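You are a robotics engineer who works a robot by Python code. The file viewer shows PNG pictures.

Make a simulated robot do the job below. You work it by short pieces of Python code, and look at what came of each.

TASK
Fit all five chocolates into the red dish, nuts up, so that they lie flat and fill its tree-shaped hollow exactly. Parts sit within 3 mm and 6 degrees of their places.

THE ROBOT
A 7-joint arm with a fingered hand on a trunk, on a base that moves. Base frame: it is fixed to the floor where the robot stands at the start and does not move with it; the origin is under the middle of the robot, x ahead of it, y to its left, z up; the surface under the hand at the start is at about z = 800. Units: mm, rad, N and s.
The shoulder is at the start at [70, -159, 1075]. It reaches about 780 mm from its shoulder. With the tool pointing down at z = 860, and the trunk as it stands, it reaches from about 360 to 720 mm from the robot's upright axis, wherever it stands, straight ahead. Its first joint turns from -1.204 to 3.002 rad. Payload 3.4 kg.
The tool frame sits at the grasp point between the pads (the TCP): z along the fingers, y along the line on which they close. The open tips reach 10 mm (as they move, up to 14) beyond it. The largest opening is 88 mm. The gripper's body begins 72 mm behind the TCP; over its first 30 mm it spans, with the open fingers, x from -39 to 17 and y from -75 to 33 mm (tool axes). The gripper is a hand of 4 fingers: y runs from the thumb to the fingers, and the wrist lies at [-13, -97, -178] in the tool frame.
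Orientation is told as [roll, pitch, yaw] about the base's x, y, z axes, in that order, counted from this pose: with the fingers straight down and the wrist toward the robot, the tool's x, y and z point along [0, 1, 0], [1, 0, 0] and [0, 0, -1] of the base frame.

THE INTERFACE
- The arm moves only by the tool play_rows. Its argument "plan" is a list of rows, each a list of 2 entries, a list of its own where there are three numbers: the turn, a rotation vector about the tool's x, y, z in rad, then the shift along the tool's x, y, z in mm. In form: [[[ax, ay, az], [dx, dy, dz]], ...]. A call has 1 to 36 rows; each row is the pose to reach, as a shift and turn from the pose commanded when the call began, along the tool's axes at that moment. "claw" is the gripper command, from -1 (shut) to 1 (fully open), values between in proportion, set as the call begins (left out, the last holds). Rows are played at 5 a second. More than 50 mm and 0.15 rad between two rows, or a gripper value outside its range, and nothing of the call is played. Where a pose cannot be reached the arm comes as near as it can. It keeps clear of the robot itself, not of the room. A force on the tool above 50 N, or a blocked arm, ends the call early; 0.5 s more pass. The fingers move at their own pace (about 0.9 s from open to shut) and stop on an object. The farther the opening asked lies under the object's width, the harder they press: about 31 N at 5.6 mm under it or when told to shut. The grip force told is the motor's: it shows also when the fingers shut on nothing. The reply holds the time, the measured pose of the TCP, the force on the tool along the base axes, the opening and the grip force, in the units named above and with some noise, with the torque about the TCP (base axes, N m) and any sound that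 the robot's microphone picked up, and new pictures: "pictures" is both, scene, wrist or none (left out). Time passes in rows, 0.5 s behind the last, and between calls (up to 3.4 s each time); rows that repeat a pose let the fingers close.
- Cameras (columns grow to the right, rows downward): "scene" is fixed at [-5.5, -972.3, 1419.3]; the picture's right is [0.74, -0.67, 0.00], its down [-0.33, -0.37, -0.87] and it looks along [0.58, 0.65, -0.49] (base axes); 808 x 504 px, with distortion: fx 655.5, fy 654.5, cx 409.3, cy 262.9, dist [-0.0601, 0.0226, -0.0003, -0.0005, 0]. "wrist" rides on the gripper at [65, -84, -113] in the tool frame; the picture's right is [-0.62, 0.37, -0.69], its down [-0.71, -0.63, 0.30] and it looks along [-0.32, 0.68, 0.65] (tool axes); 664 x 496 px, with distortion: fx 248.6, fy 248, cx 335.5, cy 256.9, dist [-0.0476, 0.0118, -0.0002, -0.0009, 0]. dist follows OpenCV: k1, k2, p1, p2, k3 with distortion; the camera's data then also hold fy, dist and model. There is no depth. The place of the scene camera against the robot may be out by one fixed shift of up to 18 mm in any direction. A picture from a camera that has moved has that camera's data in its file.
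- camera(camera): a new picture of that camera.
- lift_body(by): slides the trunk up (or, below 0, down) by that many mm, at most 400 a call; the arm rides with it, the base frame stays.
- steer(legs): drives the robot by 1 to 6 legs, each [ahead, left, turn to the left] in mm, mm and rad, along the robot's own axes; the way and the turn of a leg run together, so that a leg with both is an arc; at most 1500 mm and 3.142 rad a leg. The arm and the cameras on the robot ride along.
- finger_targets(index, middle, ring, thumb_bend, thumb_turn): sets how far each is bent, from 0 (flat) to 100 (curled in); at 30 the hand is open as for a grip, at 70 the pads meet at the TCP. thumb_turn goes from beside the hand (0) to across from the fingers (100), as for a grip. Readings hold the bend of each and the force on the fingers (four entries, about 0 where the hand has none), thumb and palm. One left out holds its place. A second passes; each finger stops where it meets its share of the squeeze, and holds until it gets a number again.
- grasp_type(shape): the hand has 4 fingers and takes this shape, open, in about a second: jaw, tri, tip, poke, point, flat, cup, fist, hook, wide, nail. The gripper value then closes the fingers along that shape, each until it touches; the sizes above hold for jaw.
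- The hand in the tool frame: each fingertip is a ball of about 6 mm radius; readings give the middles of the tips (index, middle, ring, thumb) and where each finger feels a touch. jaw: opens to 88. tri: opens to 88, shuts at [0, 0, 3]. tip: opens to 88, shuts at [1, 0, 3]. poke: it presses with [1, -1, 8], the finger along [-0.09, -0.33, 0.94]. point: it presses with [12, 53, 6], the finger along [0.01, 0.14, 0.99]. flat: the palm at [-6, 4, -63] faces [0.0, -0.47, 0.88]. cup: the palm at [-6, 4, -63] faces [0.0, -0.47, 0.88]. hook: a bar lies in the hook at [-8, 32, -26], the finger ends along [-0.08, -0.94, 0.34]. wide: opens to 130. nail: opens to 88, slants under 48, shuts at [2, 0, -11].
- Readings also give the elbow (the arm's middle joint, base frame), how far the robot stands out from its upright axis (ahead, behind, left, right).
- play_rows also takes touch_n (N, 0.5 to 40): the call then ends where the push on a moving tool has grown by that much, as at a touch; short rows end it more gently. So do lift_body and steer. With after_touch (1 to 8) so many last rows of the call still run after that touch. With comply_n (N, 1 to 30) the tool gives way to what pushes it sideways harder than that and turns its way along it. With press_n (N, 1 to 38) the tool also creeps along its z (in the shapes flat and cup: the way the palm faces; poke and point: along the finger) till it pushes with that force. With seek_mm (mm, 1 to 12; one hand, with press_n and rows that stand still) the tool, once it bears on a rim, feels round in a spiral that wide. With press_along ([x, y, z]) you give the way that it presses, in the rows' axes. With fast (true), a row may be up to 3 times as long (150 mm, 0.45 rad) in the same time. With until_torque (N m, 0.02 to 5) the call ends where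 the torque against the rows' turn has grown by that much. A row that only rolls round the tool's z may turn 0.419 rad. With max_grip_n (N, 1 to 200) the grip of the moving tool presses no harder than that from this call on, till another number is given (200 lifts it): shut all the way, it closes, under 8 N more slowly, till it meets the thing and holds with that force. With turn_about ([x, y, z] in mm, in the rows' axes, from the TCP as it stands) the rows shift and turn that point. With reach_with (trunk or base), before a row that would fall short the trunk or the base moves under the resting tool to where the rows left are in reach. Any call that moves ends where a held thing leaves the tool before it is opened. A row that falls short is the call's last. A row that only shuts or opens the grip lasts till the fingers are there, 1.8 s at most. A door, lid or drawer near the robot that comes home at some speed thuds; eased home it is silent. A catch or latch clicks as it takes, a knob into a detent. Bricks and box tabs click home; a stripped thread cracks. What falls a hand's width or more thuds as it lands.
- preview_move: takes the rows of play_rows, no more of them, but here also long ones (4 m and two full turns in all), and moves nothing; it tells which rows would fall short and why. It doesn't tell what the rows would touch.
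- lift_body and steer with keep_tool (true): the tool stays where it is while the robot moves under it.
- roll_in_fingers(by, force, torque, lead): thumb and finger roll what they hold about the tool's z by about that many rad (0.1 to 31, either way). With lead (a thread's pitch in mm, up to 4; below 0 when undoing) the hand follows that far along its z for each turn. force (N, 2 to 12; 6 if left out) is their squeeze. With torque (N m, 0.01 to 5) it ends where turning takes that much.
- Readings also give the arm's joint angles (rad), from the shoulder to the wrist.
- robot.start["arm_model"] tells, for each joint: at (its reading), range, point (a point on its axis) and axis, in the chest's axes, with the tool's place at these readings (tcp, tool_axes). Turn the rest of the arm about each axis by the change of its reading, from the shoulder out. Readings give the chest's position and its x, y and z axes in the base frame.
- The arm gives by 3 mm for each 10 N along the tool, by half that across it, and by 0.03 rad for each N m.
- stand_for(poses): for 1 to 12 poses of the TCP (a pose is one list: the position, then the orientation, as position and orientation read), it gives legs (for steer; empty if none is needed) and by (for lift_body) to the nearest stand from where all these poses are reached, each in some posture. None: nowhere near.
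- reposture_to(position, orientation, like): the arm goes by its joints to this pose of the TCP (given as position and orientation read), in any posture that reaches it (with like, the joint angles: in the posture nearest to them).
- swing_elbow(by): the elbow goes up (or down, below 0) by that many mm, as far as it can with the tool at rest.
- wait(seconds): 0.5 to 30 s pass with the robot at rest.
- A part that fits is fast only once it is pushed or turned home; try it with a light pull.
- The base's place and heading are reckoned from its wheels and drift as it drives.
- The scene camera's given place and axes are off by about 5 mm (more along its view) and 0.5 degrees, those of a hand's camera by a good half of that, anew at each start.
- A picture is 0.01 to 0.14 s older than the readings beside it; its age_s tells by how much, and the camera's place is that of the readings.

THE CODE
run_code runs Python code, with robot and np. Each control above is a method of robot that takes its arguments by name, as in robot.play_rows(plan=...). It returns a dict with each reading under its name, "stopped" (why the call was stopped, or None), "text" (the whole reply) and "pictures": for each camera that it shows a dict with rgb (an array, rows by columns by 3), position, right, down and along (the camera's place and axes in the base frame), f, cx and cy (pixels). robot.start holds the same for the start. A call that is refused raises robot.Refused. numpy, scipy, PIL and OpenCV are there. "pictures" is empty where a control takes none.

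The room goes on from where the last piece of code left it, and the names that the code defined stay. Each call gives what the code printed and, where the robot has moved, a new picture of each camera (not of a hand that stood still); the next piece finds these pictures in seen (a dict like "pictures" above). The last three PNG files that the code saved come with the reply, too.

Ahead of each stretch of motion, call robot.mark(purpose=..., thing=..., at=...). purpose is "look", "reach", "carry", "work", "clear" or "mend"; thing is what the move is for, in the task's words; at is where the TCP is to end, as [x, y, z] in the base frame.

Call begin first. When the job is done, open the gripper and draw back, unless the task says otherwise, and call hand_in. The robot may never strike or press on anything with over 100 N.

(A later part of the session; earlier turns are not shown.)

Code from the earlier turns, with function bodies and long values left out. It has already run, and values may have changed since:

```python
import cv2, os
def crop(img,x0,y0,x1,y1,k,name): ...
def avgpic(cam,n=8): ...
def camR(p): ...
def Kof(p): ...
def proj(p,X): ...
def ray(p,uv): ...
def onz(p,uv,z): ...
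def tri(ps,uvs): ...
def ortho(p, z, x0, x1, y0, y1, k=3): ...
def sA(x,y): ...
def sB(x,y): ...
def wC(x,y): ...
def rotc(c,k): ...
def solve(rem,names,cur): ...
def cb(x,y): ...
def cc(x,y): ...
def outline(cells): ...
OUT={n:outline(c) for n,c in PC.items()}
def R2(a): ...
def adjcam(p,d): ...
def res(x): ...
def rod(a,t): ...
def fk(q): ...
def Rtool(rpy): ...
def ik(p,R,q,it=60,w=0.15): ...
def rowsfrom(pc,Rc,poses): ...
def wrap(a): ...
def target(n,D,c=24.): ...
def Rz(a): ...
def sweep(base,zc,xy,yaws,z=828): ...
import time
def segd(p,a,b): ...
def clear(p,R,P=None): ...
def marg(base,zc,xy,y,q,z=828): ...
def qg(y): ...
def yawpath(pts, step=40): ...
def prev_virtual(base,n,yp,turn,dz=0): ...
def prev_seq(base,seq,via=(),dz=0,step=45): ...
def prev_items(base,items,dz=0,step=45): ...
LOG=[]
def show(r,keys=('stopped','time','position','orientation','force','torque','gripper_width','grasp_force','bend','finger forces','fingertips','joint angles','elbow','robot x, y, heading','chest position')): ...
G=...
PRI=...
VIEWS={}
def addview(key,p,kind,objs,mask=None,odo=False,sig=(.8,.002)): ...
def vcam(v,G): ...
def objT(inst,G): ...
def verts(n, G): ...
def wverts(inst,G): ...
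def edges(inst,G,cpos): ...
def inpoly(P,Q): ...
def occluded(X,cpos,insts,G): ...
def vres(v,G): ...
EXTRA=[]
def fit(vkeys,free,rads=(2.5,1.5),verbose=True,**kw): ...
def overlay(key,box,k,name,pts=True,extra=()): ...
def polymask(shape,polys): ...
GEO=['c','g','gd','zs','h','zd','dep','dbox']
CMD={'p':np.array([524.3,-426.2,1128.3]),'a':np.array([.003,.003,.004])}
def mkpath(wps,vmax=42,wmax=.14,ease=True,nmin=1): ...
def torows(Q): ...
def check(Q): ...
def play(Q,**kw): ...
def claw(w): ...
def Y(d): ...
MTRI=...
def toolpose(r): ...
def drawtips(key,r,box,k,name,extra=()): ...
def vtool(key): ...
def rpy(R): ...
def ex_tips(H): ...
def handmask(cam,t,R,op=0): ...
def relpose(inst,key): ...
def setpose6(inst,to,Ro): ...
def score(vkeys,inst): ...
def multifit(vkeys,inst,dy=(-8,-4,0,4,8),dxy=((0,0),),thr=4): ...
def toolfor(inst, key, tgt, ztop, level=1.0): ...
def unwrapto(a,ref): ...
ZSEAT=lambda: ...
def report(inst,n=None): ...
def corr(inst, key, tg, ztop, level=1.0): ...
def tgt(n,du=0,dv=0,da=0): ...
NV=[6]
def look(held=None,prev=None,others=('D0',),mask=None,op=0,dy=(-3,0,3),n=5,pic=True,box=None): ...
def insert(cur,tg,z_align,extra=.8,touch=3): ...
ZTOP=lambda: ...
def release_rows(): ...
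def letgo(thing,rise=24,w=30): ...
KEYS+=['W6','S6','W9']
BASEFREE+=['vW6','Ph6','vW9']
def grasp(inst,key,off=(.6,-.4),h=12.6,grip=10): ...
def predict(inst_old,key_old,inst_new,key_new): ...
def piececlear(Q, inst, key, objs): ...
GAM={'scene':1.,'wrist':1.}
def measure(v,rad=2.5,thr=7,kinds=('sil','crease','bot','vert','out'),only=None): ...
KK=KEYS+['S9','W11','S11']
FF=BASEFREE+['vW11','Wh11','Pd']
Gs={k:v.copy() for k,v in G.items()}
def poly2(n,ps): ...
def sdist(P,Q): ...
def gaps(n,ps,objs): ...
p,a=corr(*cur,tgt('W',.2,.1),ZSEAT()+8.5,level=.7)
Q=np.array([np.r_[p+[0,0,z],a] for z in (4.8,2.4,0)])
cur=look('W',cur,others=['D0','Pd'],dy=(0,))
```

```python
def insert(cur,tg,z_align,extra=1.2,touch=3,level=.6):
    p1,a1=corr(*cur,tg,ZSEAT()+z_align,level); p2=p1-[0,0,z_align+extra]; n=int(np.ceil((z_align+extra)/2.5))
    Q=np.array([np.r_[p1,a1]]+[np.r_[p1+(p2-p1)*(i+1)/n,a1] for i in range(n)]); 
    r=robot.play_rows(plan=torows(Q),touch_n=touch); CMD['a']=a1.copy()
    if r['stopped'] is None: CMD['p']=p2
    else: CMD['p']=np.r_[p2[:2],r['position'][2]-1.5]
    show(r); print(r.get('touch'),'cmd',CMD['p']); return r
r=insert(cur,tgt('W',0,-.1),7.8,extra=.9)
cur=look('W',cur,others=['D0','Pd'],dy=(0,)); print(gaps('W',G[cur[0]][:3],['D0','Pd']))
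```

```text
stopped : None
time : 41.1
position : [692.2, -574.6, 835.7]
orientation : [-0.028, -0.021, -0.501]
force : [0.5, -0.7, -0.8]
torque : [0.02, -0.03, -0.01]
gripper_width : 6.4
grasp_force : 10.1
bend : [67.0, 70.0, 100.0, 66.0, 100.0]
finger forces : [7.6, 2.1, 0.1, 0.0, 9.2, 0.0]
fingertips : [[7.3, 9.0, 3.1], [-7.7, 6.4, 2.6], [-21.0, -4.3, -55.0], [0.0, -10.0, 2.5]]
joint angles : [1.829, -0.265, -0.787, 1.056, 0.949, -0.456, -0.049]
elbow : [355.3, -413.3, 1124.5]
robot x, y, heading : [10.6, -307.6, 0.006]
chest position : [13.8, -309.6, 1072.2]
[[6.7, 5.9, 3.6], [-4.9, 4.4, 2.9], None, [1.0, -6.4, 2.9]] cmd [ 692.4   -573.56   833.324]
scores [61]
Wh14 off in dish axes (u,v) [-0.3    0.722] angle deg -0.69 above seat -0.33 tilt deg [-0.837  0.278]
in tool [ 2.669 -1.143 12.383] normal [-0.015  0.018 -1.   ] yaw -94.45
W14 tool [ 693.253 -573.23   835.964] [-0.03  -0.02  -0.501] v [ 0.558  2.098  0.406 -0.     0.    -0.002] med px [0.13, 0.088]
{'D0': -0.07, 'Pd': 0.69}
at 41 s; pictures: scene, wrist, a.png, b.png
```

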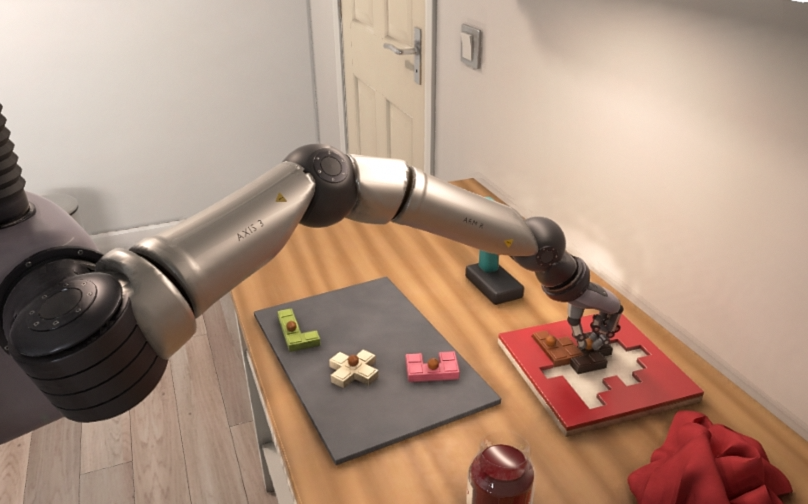

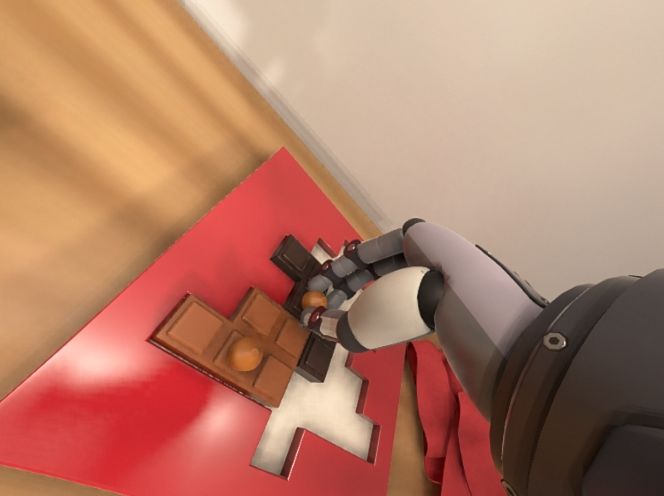

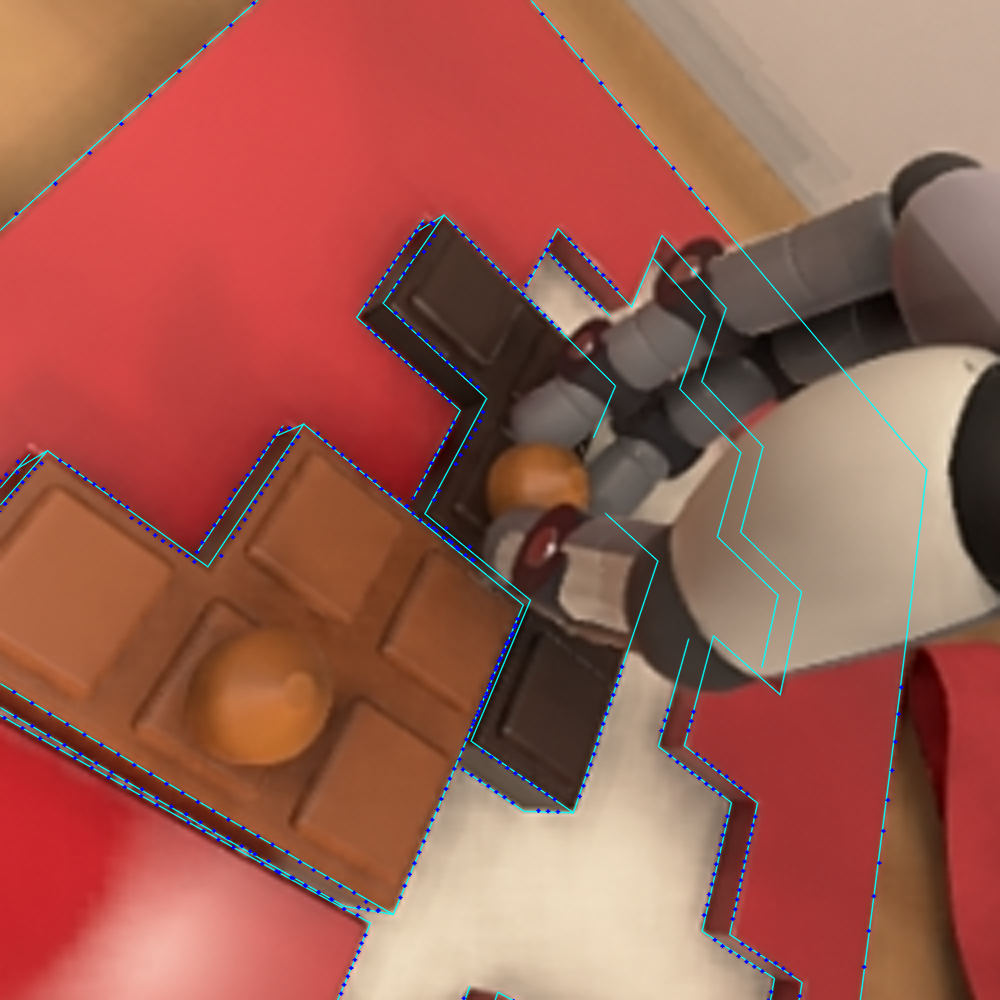

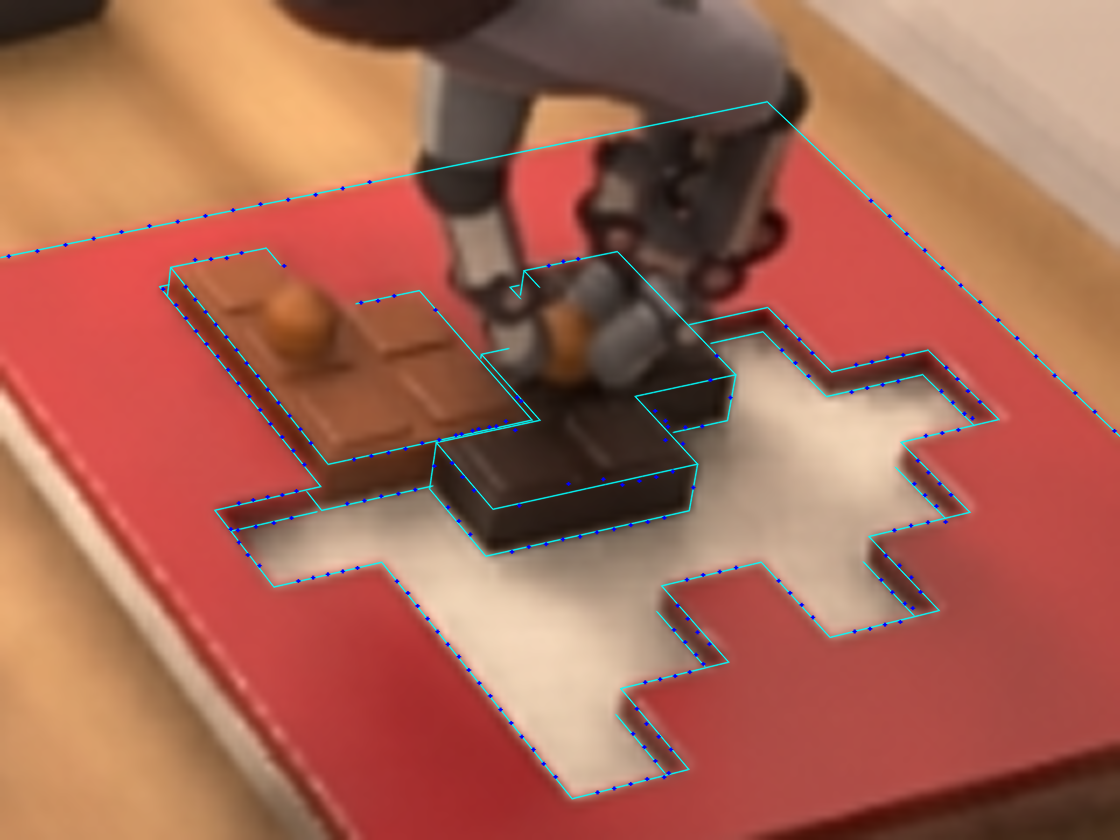

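```python
d=R2(G['D0'][2])@[.1,-.7]; q=np.r_[CMD['p']+np.r_[d,0],CMD['a']+[0,0,.007]]
r=play(np.array([q]))
r=letgo('dark W-shaped chocolate')
G['Wd']=np.r_[tgt('W',-.2,.2),ZSEAT()-.3,0,0]; PRI['Wd']=(G['Wd'].copy(),[5,5,.1,.5,.002,.002])
PLACED=['D0','Pd','Wd']
cur=look(None,others=PLACED,mask=MTRI,op=12,pic=False); k=str(NV[0])
fit(['W'+k,'S'+k],['vW'+k,'Pd','Wd'],rads=(1.5,1.2),verbose=False,thr=5); report('Pd'); report('Wd')
overlay('W'+k,(130,200,420,480),4,'a.png'); overlay('S'+k,(520,300,680,420),7,'b.png')
for n in 'LUX': print(n,np.degrees(wrap(tgt(n)[2]-G[n+'0'][2])),G[n+'0'],tgt(n))
```

```text
stopped : None
time : 41.9
position : [691.6, -574.3, 835.7]
orientation : [-0.028, -0.021, -0.494]
force : [-0.3, -0.6, 0.7]
torque : [-0.04, -0.03, 0.0]
gripper_width : 6.4
grasp_force : 10.0
bend : [67.0, 70.0, 100.0, 66.0, 100.0]
finger forces : [8.1, 2.2, 0.0, 0.0, 9.1, 0.0]
fingertips : [[7.3, 9.0, 3.1], [-7.7, 6.4, 2.6], [-21.0, -4.3, -55.0], [0.0, -10.0, 2.5]]
joint angles : [1.836, -0.264, -0.775, 1.063, 0.951, -0.45, -0.066]
elbow : [355.3, -413.1, 1123.0]
robot x, y, heading : [10.6, -307.7, 0.006]
chest position : [13.7, -309.6, 1072.2]
cmd [ 691.718 -573.371  833.324] [-0.029 -0.019 -0.494]
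stopped : None
time : 44.7
position : [691.2, -574.9, 858.2]
orientation : [-0.028, -0.02, -0.492]
force : [-0.6, -0.1, -0.2]
torque : [-0.03, -0.01, 0.01]
gripper_width : 29.3
grasp_force : 0.0
bend : [56.0, 57.0, 95.0, 56.0, 100.0]
finger forces : [0.1, 0.1, 0.0, 0.1, 0.0, 0.0]
fingertips : [[7.7, 20.6, 4.2], [-8.1, 20.5, 3.0], [-20.9, -5.6, -48.0], [-0.1, -21.4, 1.4]]
joint angles : [1.887, -0.272, -0.777, 1.086, 0.937, -0.483, -0.07]
elbow : [349.9, -408.3, 1138.6]
robot x, y, heading : [10.6, -307.6, 0.006]
chest position : [13.7, -309.5, 1072.2]
cmd [ 691.718 -573.371  857.324] [-0.029 -0.019 -0.494]
W15 tool [ 691.924 -572.855  859.093] [-0.029 -0.02  -0.492] v [ 1.311  0.172 -0.264 -0.002 -0.001  0.002] med px [0.139, 0.081]
Pd off in dish axes (u,v) [-0.454  0.548] angle deg -0.41 above seat -0.39 tilt deg [ 0.013 -0.043]
Wd off in dish axes (u,v) [-0.513 -0.308] angle deg -0.78 above seat -0.27 tilt deg [-0.037 -0.   ]
L 177.75206455488075 [ 396.227 -247.081   -1.943] [ 629.736 -595.504    1.159]
U -167.1380349330508 [ 494.593 -454.444   -0.636] [ 673.63  -614.669    2.73 ]
X -36.65556336425702 [ 416.212 -374.99    -1.343] [ 727.106 -611.886   -1.982]
at 45 s; pictures: scene, wrist, a.png, b.png
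```

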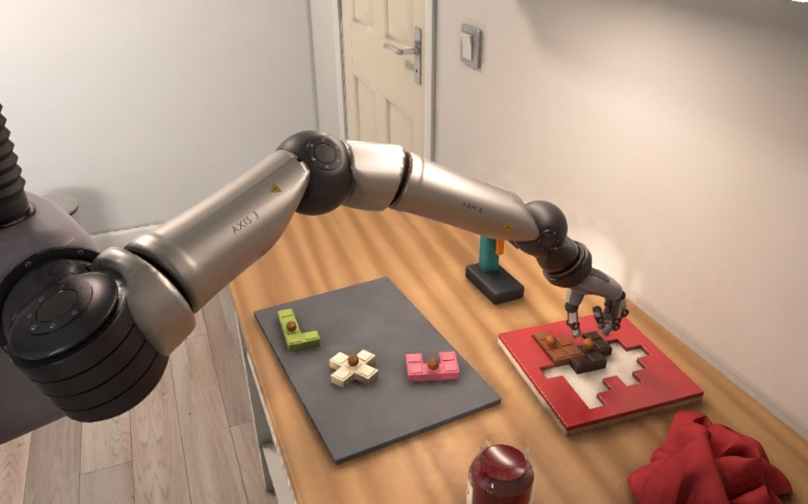

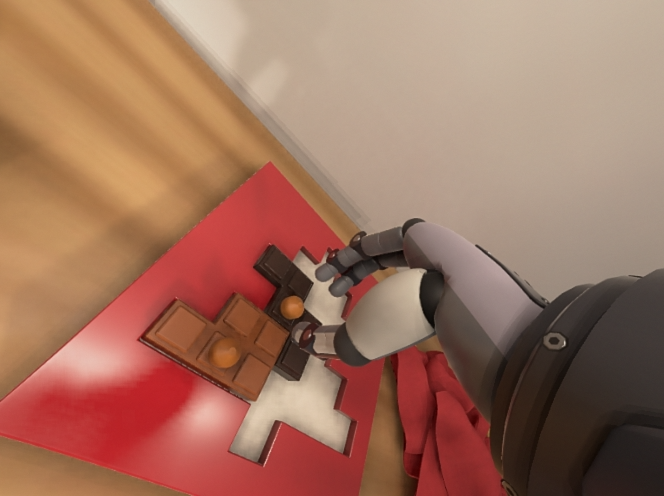

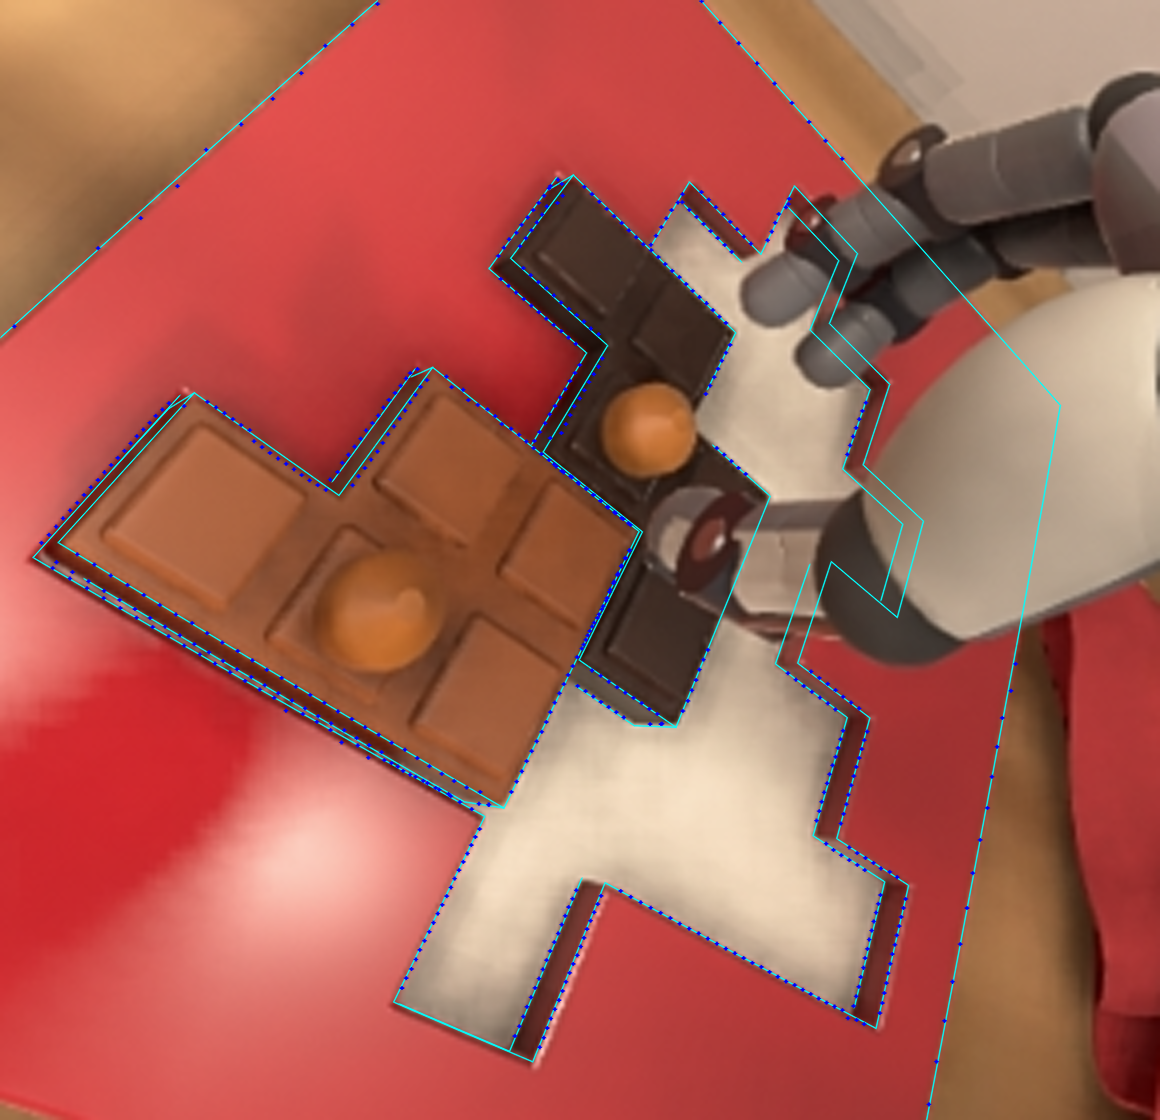

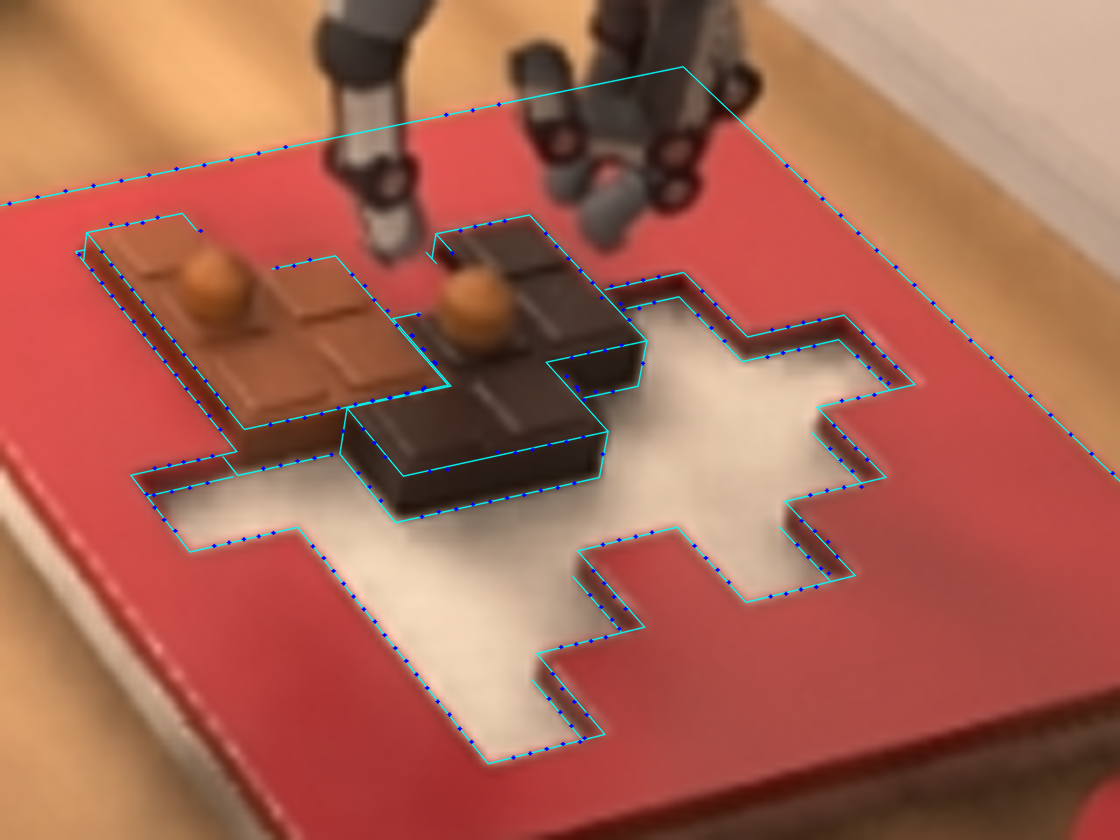

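```python
def plan_reach(inst,yaw,mid=None):
    p0=CMD['p'].copy(); a0=CMD['a'].copy(); pk=G[inst][:2]; y0=np.degrees(a0[2]); d=pk-p0[:2]; e=d/np.linalg.norm(d)
    wp=[(np.r_[p0[:2]+d*.14,878],Y(y0+(yaw-y0)*.11)),(np.r_[(p0[:2]+d*.55) if mid is None else mid,888],Y(y0+(yaw-y0)*.5)),(np.r_[pk-e*20,872],Y(yaw-(yaw-y0)*.08)),(np.r_[pk,852],Y(yaw))]
    return mkpath(wp,vmax=38,wmax=.14)
def back_preview(Q,inst,yaw,yplace):
    pk=G[inst][:2]; tg=tgt(inst[0])[:2]; Q2=[np.r_[pk,835,Y(yaw)]]+[np.r_[pk+(tg-pk)*f,885,Y(yaw+(yplace-yaw)*f)] for f in (0,.25,.5,.75,1)]+[np.r_[tg,833,Y(yplace)]]
    t=robot.preview_move(plan=torows(np.r_[Q[1::2],Q[-1:],Q2]))['text'].split('fingertips at')[0].strip(); print('back:',t); return t.startswith('every')
Q=plan_reach('L0',157); ok=check(Q) and back_preview(Q,'L0',157,-25)
if ok:
    robot.mark(purpose='reach',thing='green L-shaped chocolate',at=[*G['L0'][:2].round(1).tolist(),836])
    r=play(Q)
    cur=look(None,others=['L0','X0','U0'],mask=MTRI,op=12,box=(100,150,430,496))
```

```text
rows 26 clearance {'gun': 52, 'jar': 171, 'cloth': 134, 'wall': 105}
every row is in reach
back: would fall short: row 17, 18, 19 (row 17: joint 7 at its end (1 is at the shoulder); short by 16.0 mm and 0.855 rad; another posture of the arm reaches the last pose; with reach_with the robot looks for a place from which the rows are in reach)
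at 45 s; pictures: scene, wrist
```

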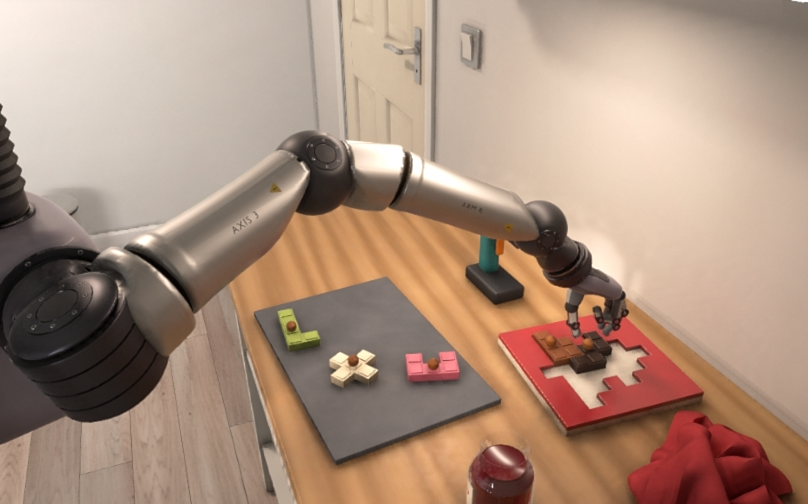

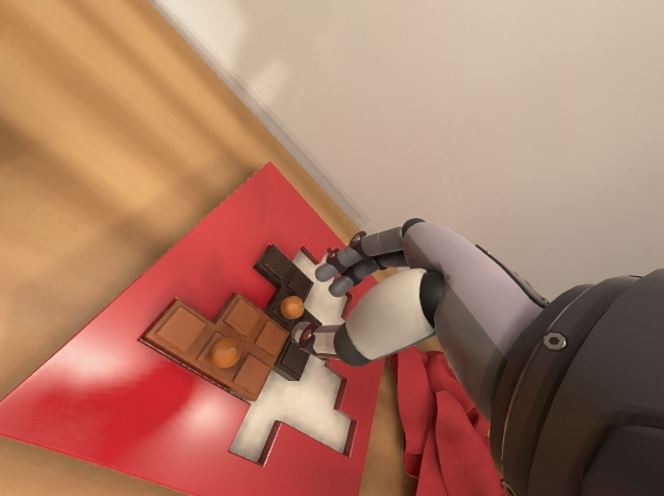

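```python
def seq_preview(inst,yaw,yplace,fo,fb,zmid=888):
    # fo/fb: share of the turn done at shares (.25,.5,.75) of the way out and back
    p0=CMD['p']; y0=np.degrees(CMD['a'][2]); pk=G[inst][:2]; tg=tgt(inst[0])[:2]
    pts=[(p0,y0)]+[(np.r_[p0[:2]+(pk-p0[:2])*s_,zmid],y0+(yaw-y0)*f) for s_,f in zip((.25,.5,.75),fo)]+[(np.r_[pk,870],yaw),(np.r_[pk,835],yaw),(np.r_[pk,870],yaw)]
    n1=len(yawpath(pts,35))
    pts+=[(np.r_[pk+(tg-pk)*s_,zmid],yaw+(yplace-yaw)*f) for s_,f in zip((.25,.5,.75),fb)]+[(np.r_[tg,880],yplace),(np.r_[tg,833],yplace)]
    Q=np.array([np.r_[p,Y(y)] for p,y in yawpath(pts,35)])
    return n1,len(Q),robot.preview_move(plan=torows(Q))['text'].split('fingertips at')[0].strip()[:110]
for yaw in (137,157):
    for fo in [(.25,.5,.75),(.1,.3,.6),(.45,.75,.9)]:
        for fb in [(.25,.5,.75),(.1,.25,.55),(.4,.7,.9)]:
            print(yaw,fo,fb,seq_preview('L0',yaw,yaw-182.25,fo,fb))
```

```text
137 (0.25, 0.5, 0.75) (0.25, 0.5, 0.75) (10, 19, 'every row is in reach')
137 (0.25, 0.5, 0.75) (0.1, 0.25, 0.55) (10, 18, 'every row is in reach')
137 (0.25, 0.5, 0.75) (0.4, 0.7, 0.9) (10, 19, 'every row is in reach')
137 (0.1, 0.3, 0.6) (0.25, 0.5, 0.75) (8, 17, 'every row is in reach')
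137 (0.1, 0.3, 0.6) (0.1, 0.25, 0.55) (8, 16, 'every row is in reach')
137 (0.1, 0.3, 0.6) (0.4, 0.7, 0.9) (8, 17, 'every row is in reach')
137 (0.45, 0.75, 0.9) (0.25, 0.5, 0.75) (9, 18, 'every row is in reach')
137 (0.45, 0.75, 0.9) (0.1, 0.25, 0.55) (9, 17, 'every row is in reach')
137 (0.45, 0.75, 0.9) (0.4, 0.7, 0.9) (9, 18, 'every row is in reach')
157 (0.25, 0.5, 0.75) (0.25, 0.5, 0.75) (10, 19, 'every row is in reach')
157 (0.25, 0.5, 0.75) (0.1, 0.25, 0.55) (10, 18, 'every row is in reach')
157 (0.25, 0.5, 0.75) (0.4, 0.7, 0.9) (10, 19, 'every row is in reach')
157 (0.1, 0.3, 0.6) (0.25, 0.5, 0.75) (10, 19, 'every row is in reach')
157 (0.1, 0.3, 0.6) (0.1, 0.25, 0.55) (10, 18, 'every row is in reach')
157 (0.1, 0.3, 0.6) (0.4, 0.7, 0.9) (10, 19, 'every row is in reach')
157 (0.45, 0.75, 0.9) (0.25, 0.5, 0.75) (9, 18, 'every row is in reach')
157 (0.45, 0.75, 0.9) (0.1, 0.25, 0.55) (9, 17, 'every row is in reach')
157 (0.45, 0.75, 0.9) (0.4, 0.7, 0.9) (9, 18, 'every row is in reach')
at 45 s; pictures: scene, wrist
```

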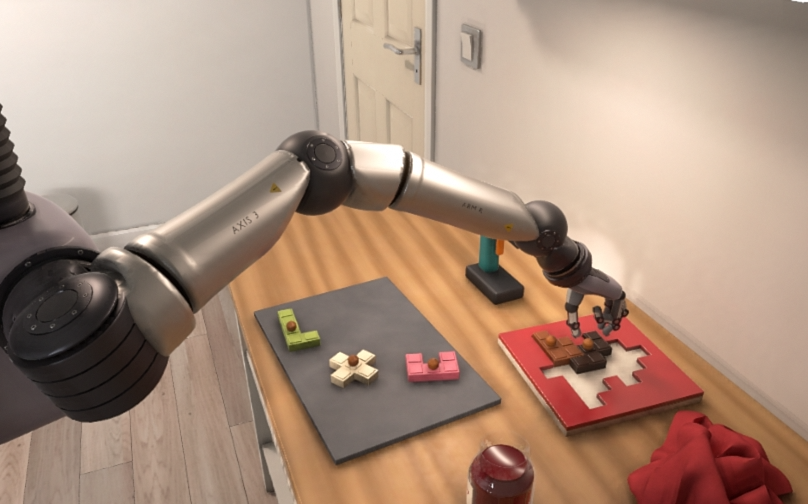

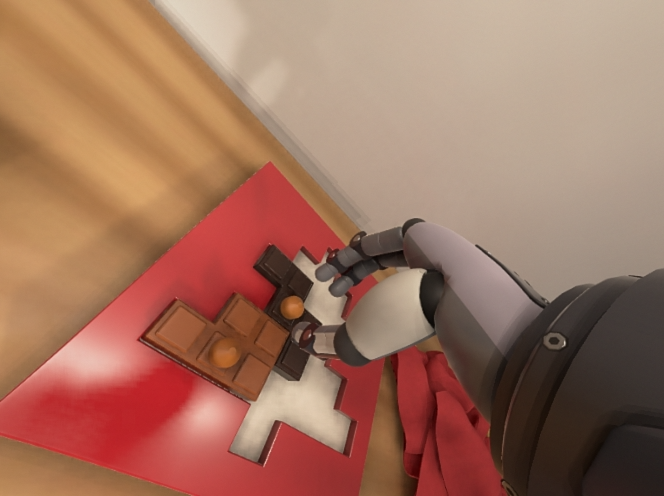

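```python
def simq(Q):
    r=LOG[-1]; q=np.array(r['joint angles']); b=np.array(r['chest position']); out=[]
    for row in Q:
        q,e,ea,P=ik(row[:3]-b,Rtool(row[3:]),q,it=16,w=.1); out.append(np.r_[q,e,ea])
    return np.array(out)
Q=plan_reach('L0',139); print(simq(Q)[::4].round(2),simq(Q)[-1].round(2))
ok=check(Q) and back_preview(Q,'L0',139,-43)
if ok:
    robot.mark(purpose='reach',thing='green L-shaped chocolate',at=[*G['L0'][:2].round(1).tolist(),836])
    r=play(Q)
    cur=look(None,others=['L0','X0','U0'],mask=MTRI,op=12,box=(100,150,430,496))
```

```text
[[ 1.94 -0.26 -0.69  1.13  0.92 -0.45 -0.15  0.    0.  ]
 [ 2.34  0.05 -0.11  1.56  0.81 -0.2  -0.91  0.    0.  ]
 [ 2.44  0.29  0.13  1.75  0.56 -0.26 -1.29  0.    0.  ]
 [ 2.43  0.36  0.29  1.81  0.34 -0.46 -1.52  0.    0.  ]
 [ 2.33  0.32  0.49  1.8   0.13 -0.66 -1.68  0.    0.  ]
 [ 2.18  0.21  0.7   1.7  -0.08 -0.9  -1.84  0.    0.  ]] [ 2.1   0.18  0.75  1.65 -0.16 -0.96 -1.88  0.    0.  ]
rows 23 clearance {'gun': 54, 'jar': 173, 'cloth': 135, 'wall': 106}
every row is in reach
back: every row is in reach
stopped : None
time : 50.3
position : [394.3, -246.3, 854.0]
orientation : [-0.001, -0.001, 2.426]
force : [-0.1, 0.4, -0.4]
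torque : [0.01, 0.01, -0.01]
gripper_width : 29.3
grasp_force : 0.1
bend : [56.0, 57.0, 95.0, 56.0, 100.0]
finger forces : [0.1, 0.0, 0.0, 0.0, 0.0, 0.0]
fingertips : [[7.7, 20.6, 4.2], [-8.1, 20.5, 3.0], [-20.9, -5.6, -48.0], [-0.1, -21.4, 1.4]]
joint angles : [2.248, -0.021, 0.525, 1.656, 0.23, -0.965, -2.162]
elbow : [315.5, -448.7, 1231.4]
robot x, y, heading : [10.6, -307.6, 0.006]
chest position : [14.3, -308.1, 1073.5]
cmd [ 396.227 -247.081  852.   ] [0.    0.    2.426]
W16 tool [ 394.645 -243.371  853.647] [0.001 0.    2.428] v [-0.201  0.682  0.567 -0.001  0.     0.001] med px [0.153, 0.121]
at 50 s; pictures: scene, wrist, a.png, b.png
```

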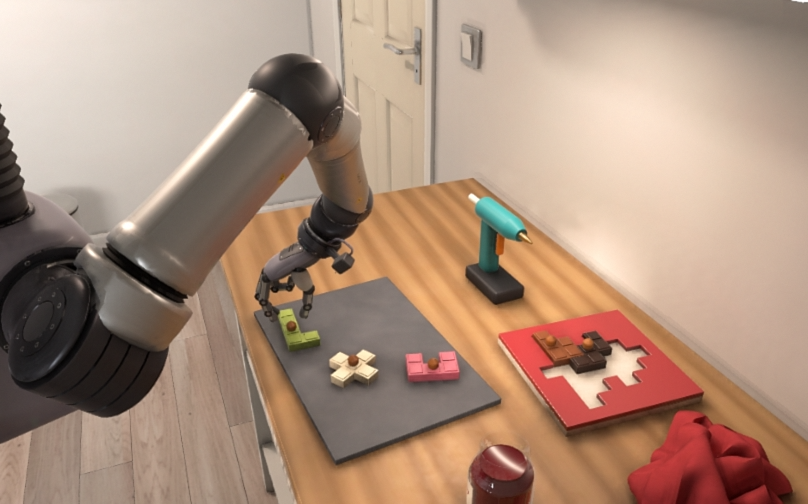

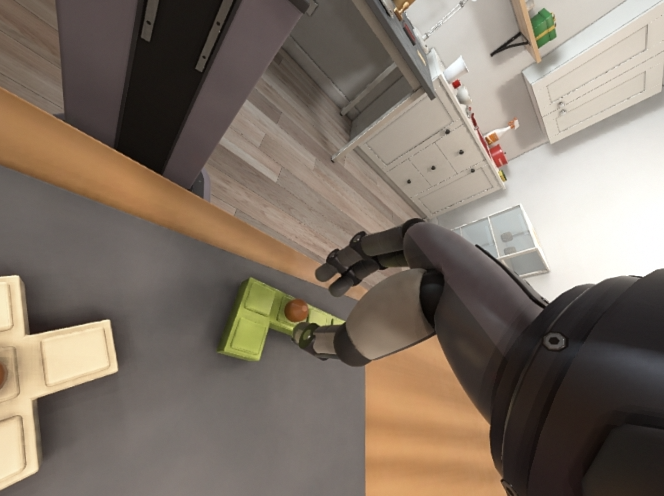

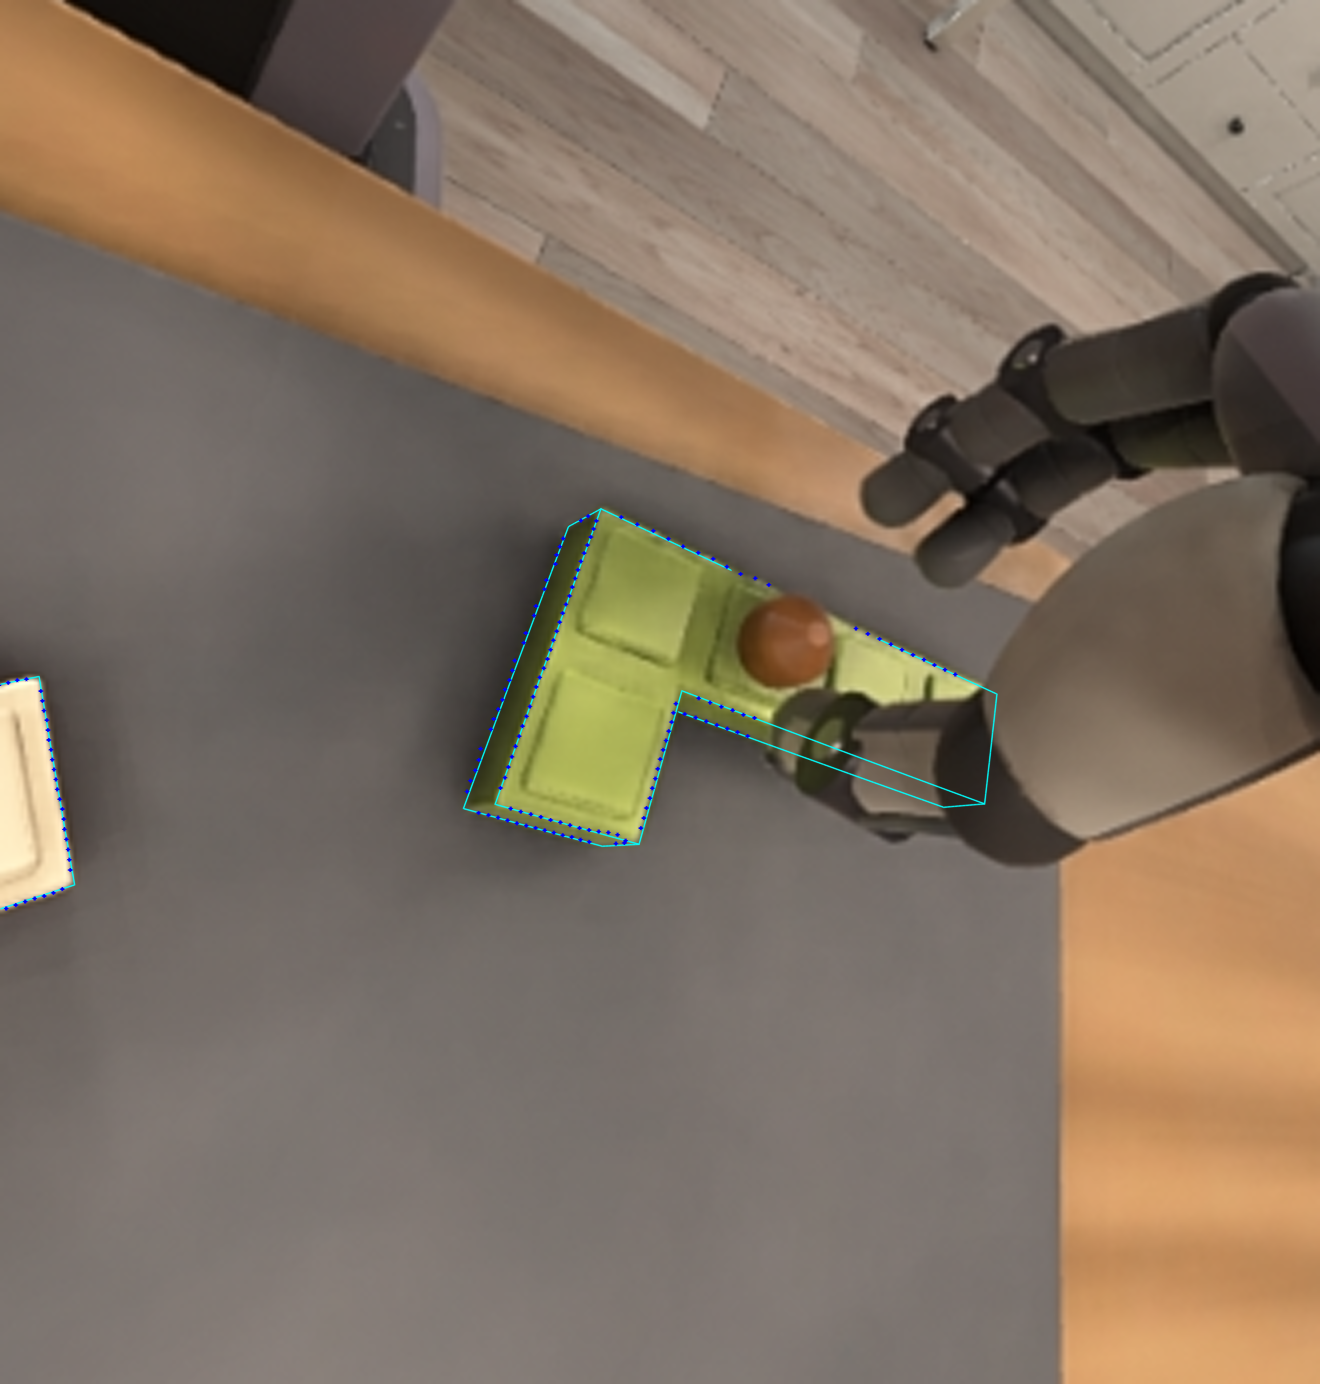

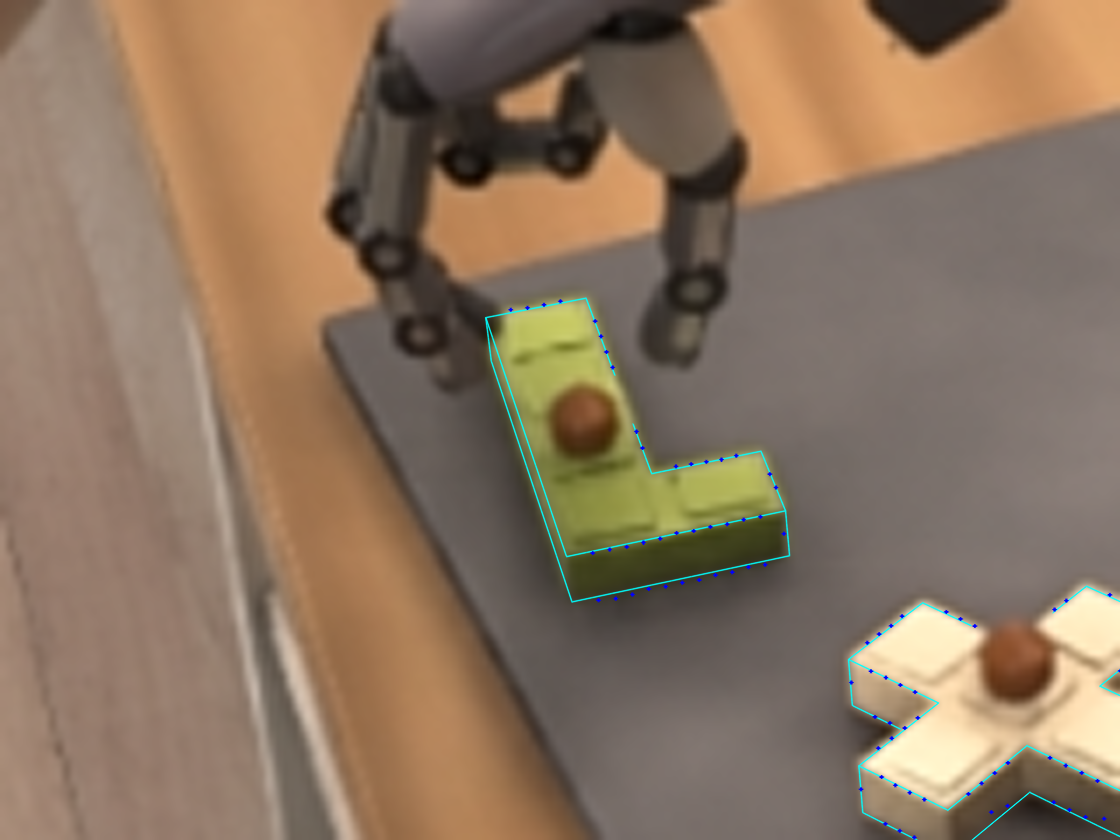

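```python
r=grasp('L0',cur[1],off=(1.5,-1.0),h=12.6)
cur=look('L',('L0',None),others=['X0','U0'],dy=(-7,-3.5,0,3.5,7))
print(G[cur[0]]-np.r_[G['L0'],ZTOP(),0,0])
```

```text
move [  1.808  -1.922 -17.392]
stopped : None
time : 51.7
position : [398.3, -247.8, 834.1]
orientation : [-0.001, -0.001, 2.424]
force : [0.6, -0.4, 0.0]
torque : [0.0, -0.01, 0.01]
gripper_width : 29.3
grasp_force : 0.0
bend : [56.0, 57.0, 95.0, 56.0, 100.0]
finger forces : [0.0, 0.0, 0.1, 0.1, 0.0, 0.1]
fingertips : [[7.7, 20.6, 4.2], [-8.1, 20.5, 3.0], [-20.9, -5.6, -48.0], [-0.1, -21.4, 1.4]]
joint angles : [2.204, -0.038, 0.496, 1.637, 0.244, -0.946, -2.203]
elbow : [326.1, -444.3, 1218.1]
robot x, y, heading : [10.6, -307.6, 0.006]
chest position : [15.3, -308.9, 1073.0]
cmd [ 398.035 -249.004  834.608] [0.    0.    2.426]
stopped : None
time : 53.8
position : [398.4, -247.8, 834.1]
orientation : [-0.001, -0.001, 2.424]
force : [-0.1, 0.2, -0.2]
torque : [0.0, 0.02, -0.03]
gripper_width : 7.5
grasp_force : 8.7
bend : [68.0, 68.0, 100.0, 65.0, 100.0]
finger forces : [3.9, 3.2, 0.1, 0.0, 6.4, 0.1]
fingertips : [[8.6, 5.5, 3.8], [-7.7, 9.4, 3.3], [-21.4, -5.6, -52.3], [0.3, -11.6, 2.7]]
joint angles : [2.204, -0.038, 0.496, 1.635, 0.244, -0.946, -2.203]
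elbow : [322.0, -441.3, 1219.3]
robot x, y, heading : [10.6, -307.7, 0.006]
chest position : [15.3, -308.9, 1073.0]
cmd [ 398.035 -249.004  834.608] [0.    0.    2.426]
[[5.0, 4.4, 4.1], [-5.9, 6.9, 3.4], None, [-0.9, -8.4, 2.6]]
scores [46, 60, 64, 75, 32]
Lh17 off in dish axes (u,v) [-226.238 -350.237] angle deg -179.35 above seat 0.1 tilt deg [0.307 0.502]
in tool [-0.235 -2.014 10.439] normal [ 0.001 -0.014 -1.   ] yaw -17.83
W17 tool [ 397.591 -246.845  834.353] [0.002 0.004 2.43 ] v [-0.831  0.193 -1.779 -0.001  0.     0.001] med px [0.12, 0.119]
[ 3.056 -0.944 -0.028  0.264  0.005  0.009]
at 54 s; pictures: scene, wrist, a.png, b.png
```

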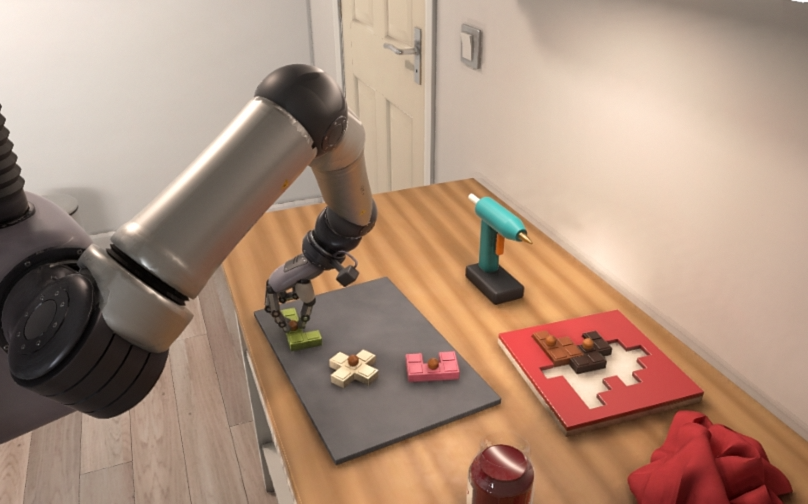

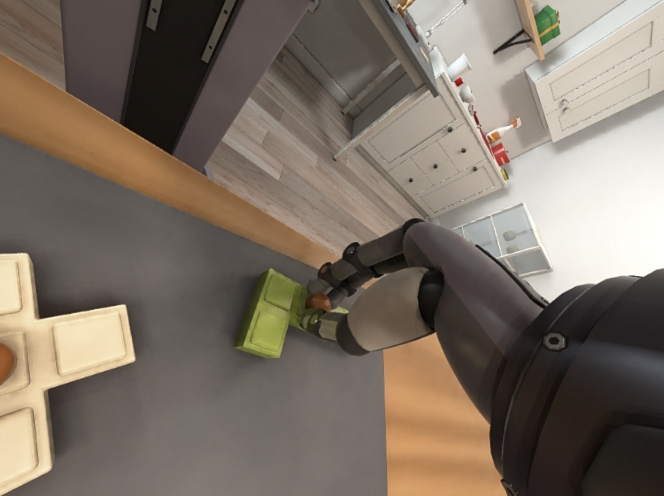

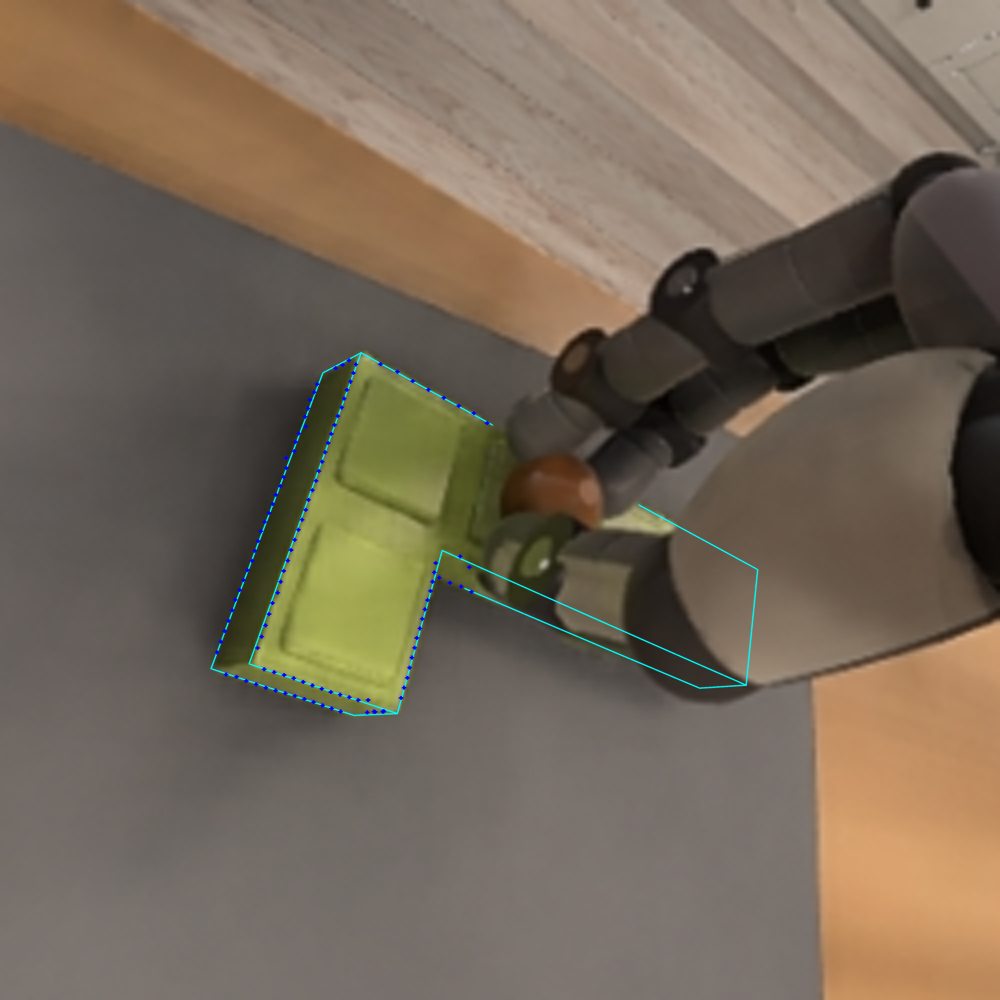

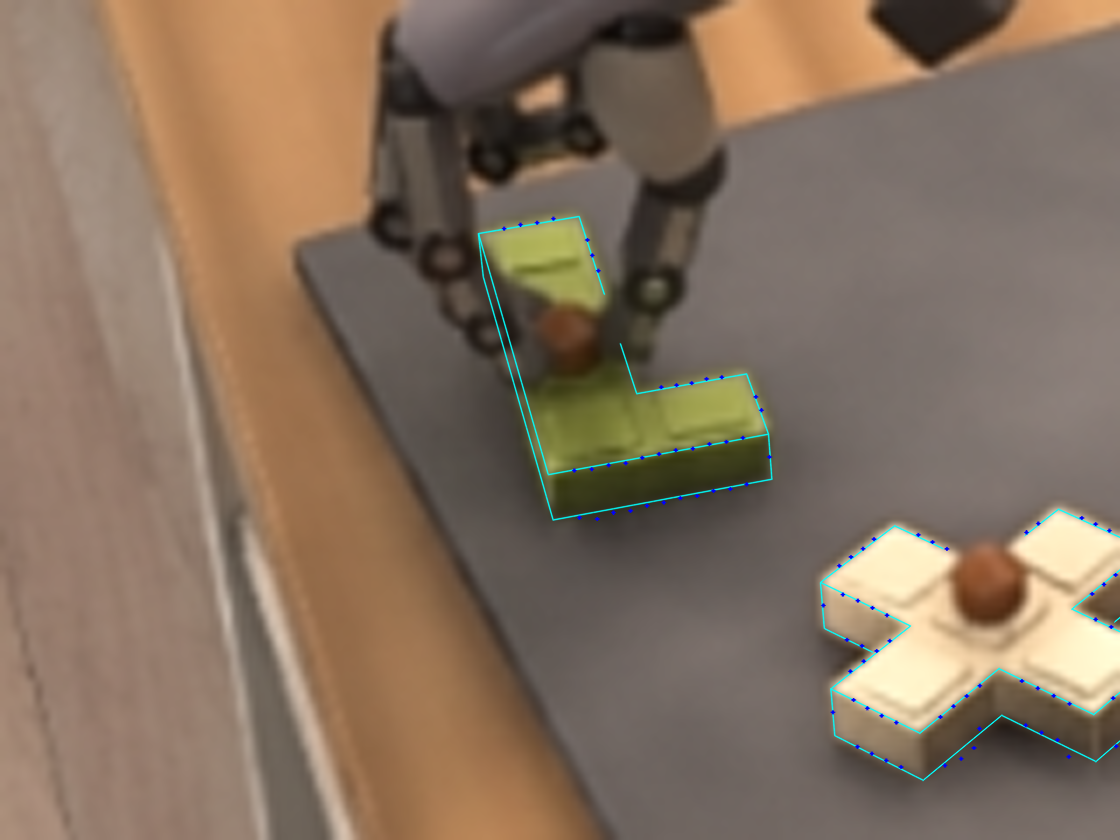

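```python
def carry(cur,tg,thing,yplace,nuts,hover=18,mid=None,go=True):
    p,Rt=toolfor(*cur,tg,ZSEAT()+hover,level=0); a=unwrapto(rpy(Rt),np.radians(yplace)); a[:2]=0; p=p+[.8,-1,-2]
    p0=CMD['p'].copy(); a0=CMD['a'].copy(); d=p[:2]-p0[:2]; e=d/np.linalg.norm(d); da=a-a0
    Q=mkpath([(p0+[0,0,18],a0),(np.r_[p0[:2]+e*25,884],a0+da*.07),(np.r_[(p0[:2]+d*.55) if mid is None else mid,893],a0+da*.55),(np.r_[p[:2]-e*14,880],a-da*.03),(p,a)],vmax=34,wmax=.135)
    cl=piececlear(Q,*cur,nuts); print('to',p,np.degrees(a),'over nuts',cl)
    if check(Q) and cl>8 and go:
        robot.mark(purpose='carry',thing=thing,at=[*tg[:2].round(1).tolist(),835])
        r=play(Q); print(r.get('touch')); return True
if carry(cur,tgt('L',1,-1.5),'green L-shaped chocolate',-43,['X0','U0','Pd','Wd']):
    cur=look('L',cur,others=PLACED,dy=(-5,0,5)); print(gaps('L',G[cur[0]][:3],PLACED))
```

```text
to [ 630.439 -598.021  850.251] [  0.     0.   -41.42] over nuts 26.383564436083134
rows 27 clearance {'gun': 90, 'jar': 150, 'cloth': 92, 'wall': 150}
would fall short: row 27 (row 27: the arm is stretched; short by 8.0 mm and 4.276 rad; another posture of the arm reaches the last pose; with reach_with the robot looks for a place from which the rows are in reach)
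at 54 s; pictures: scene, wrist
```

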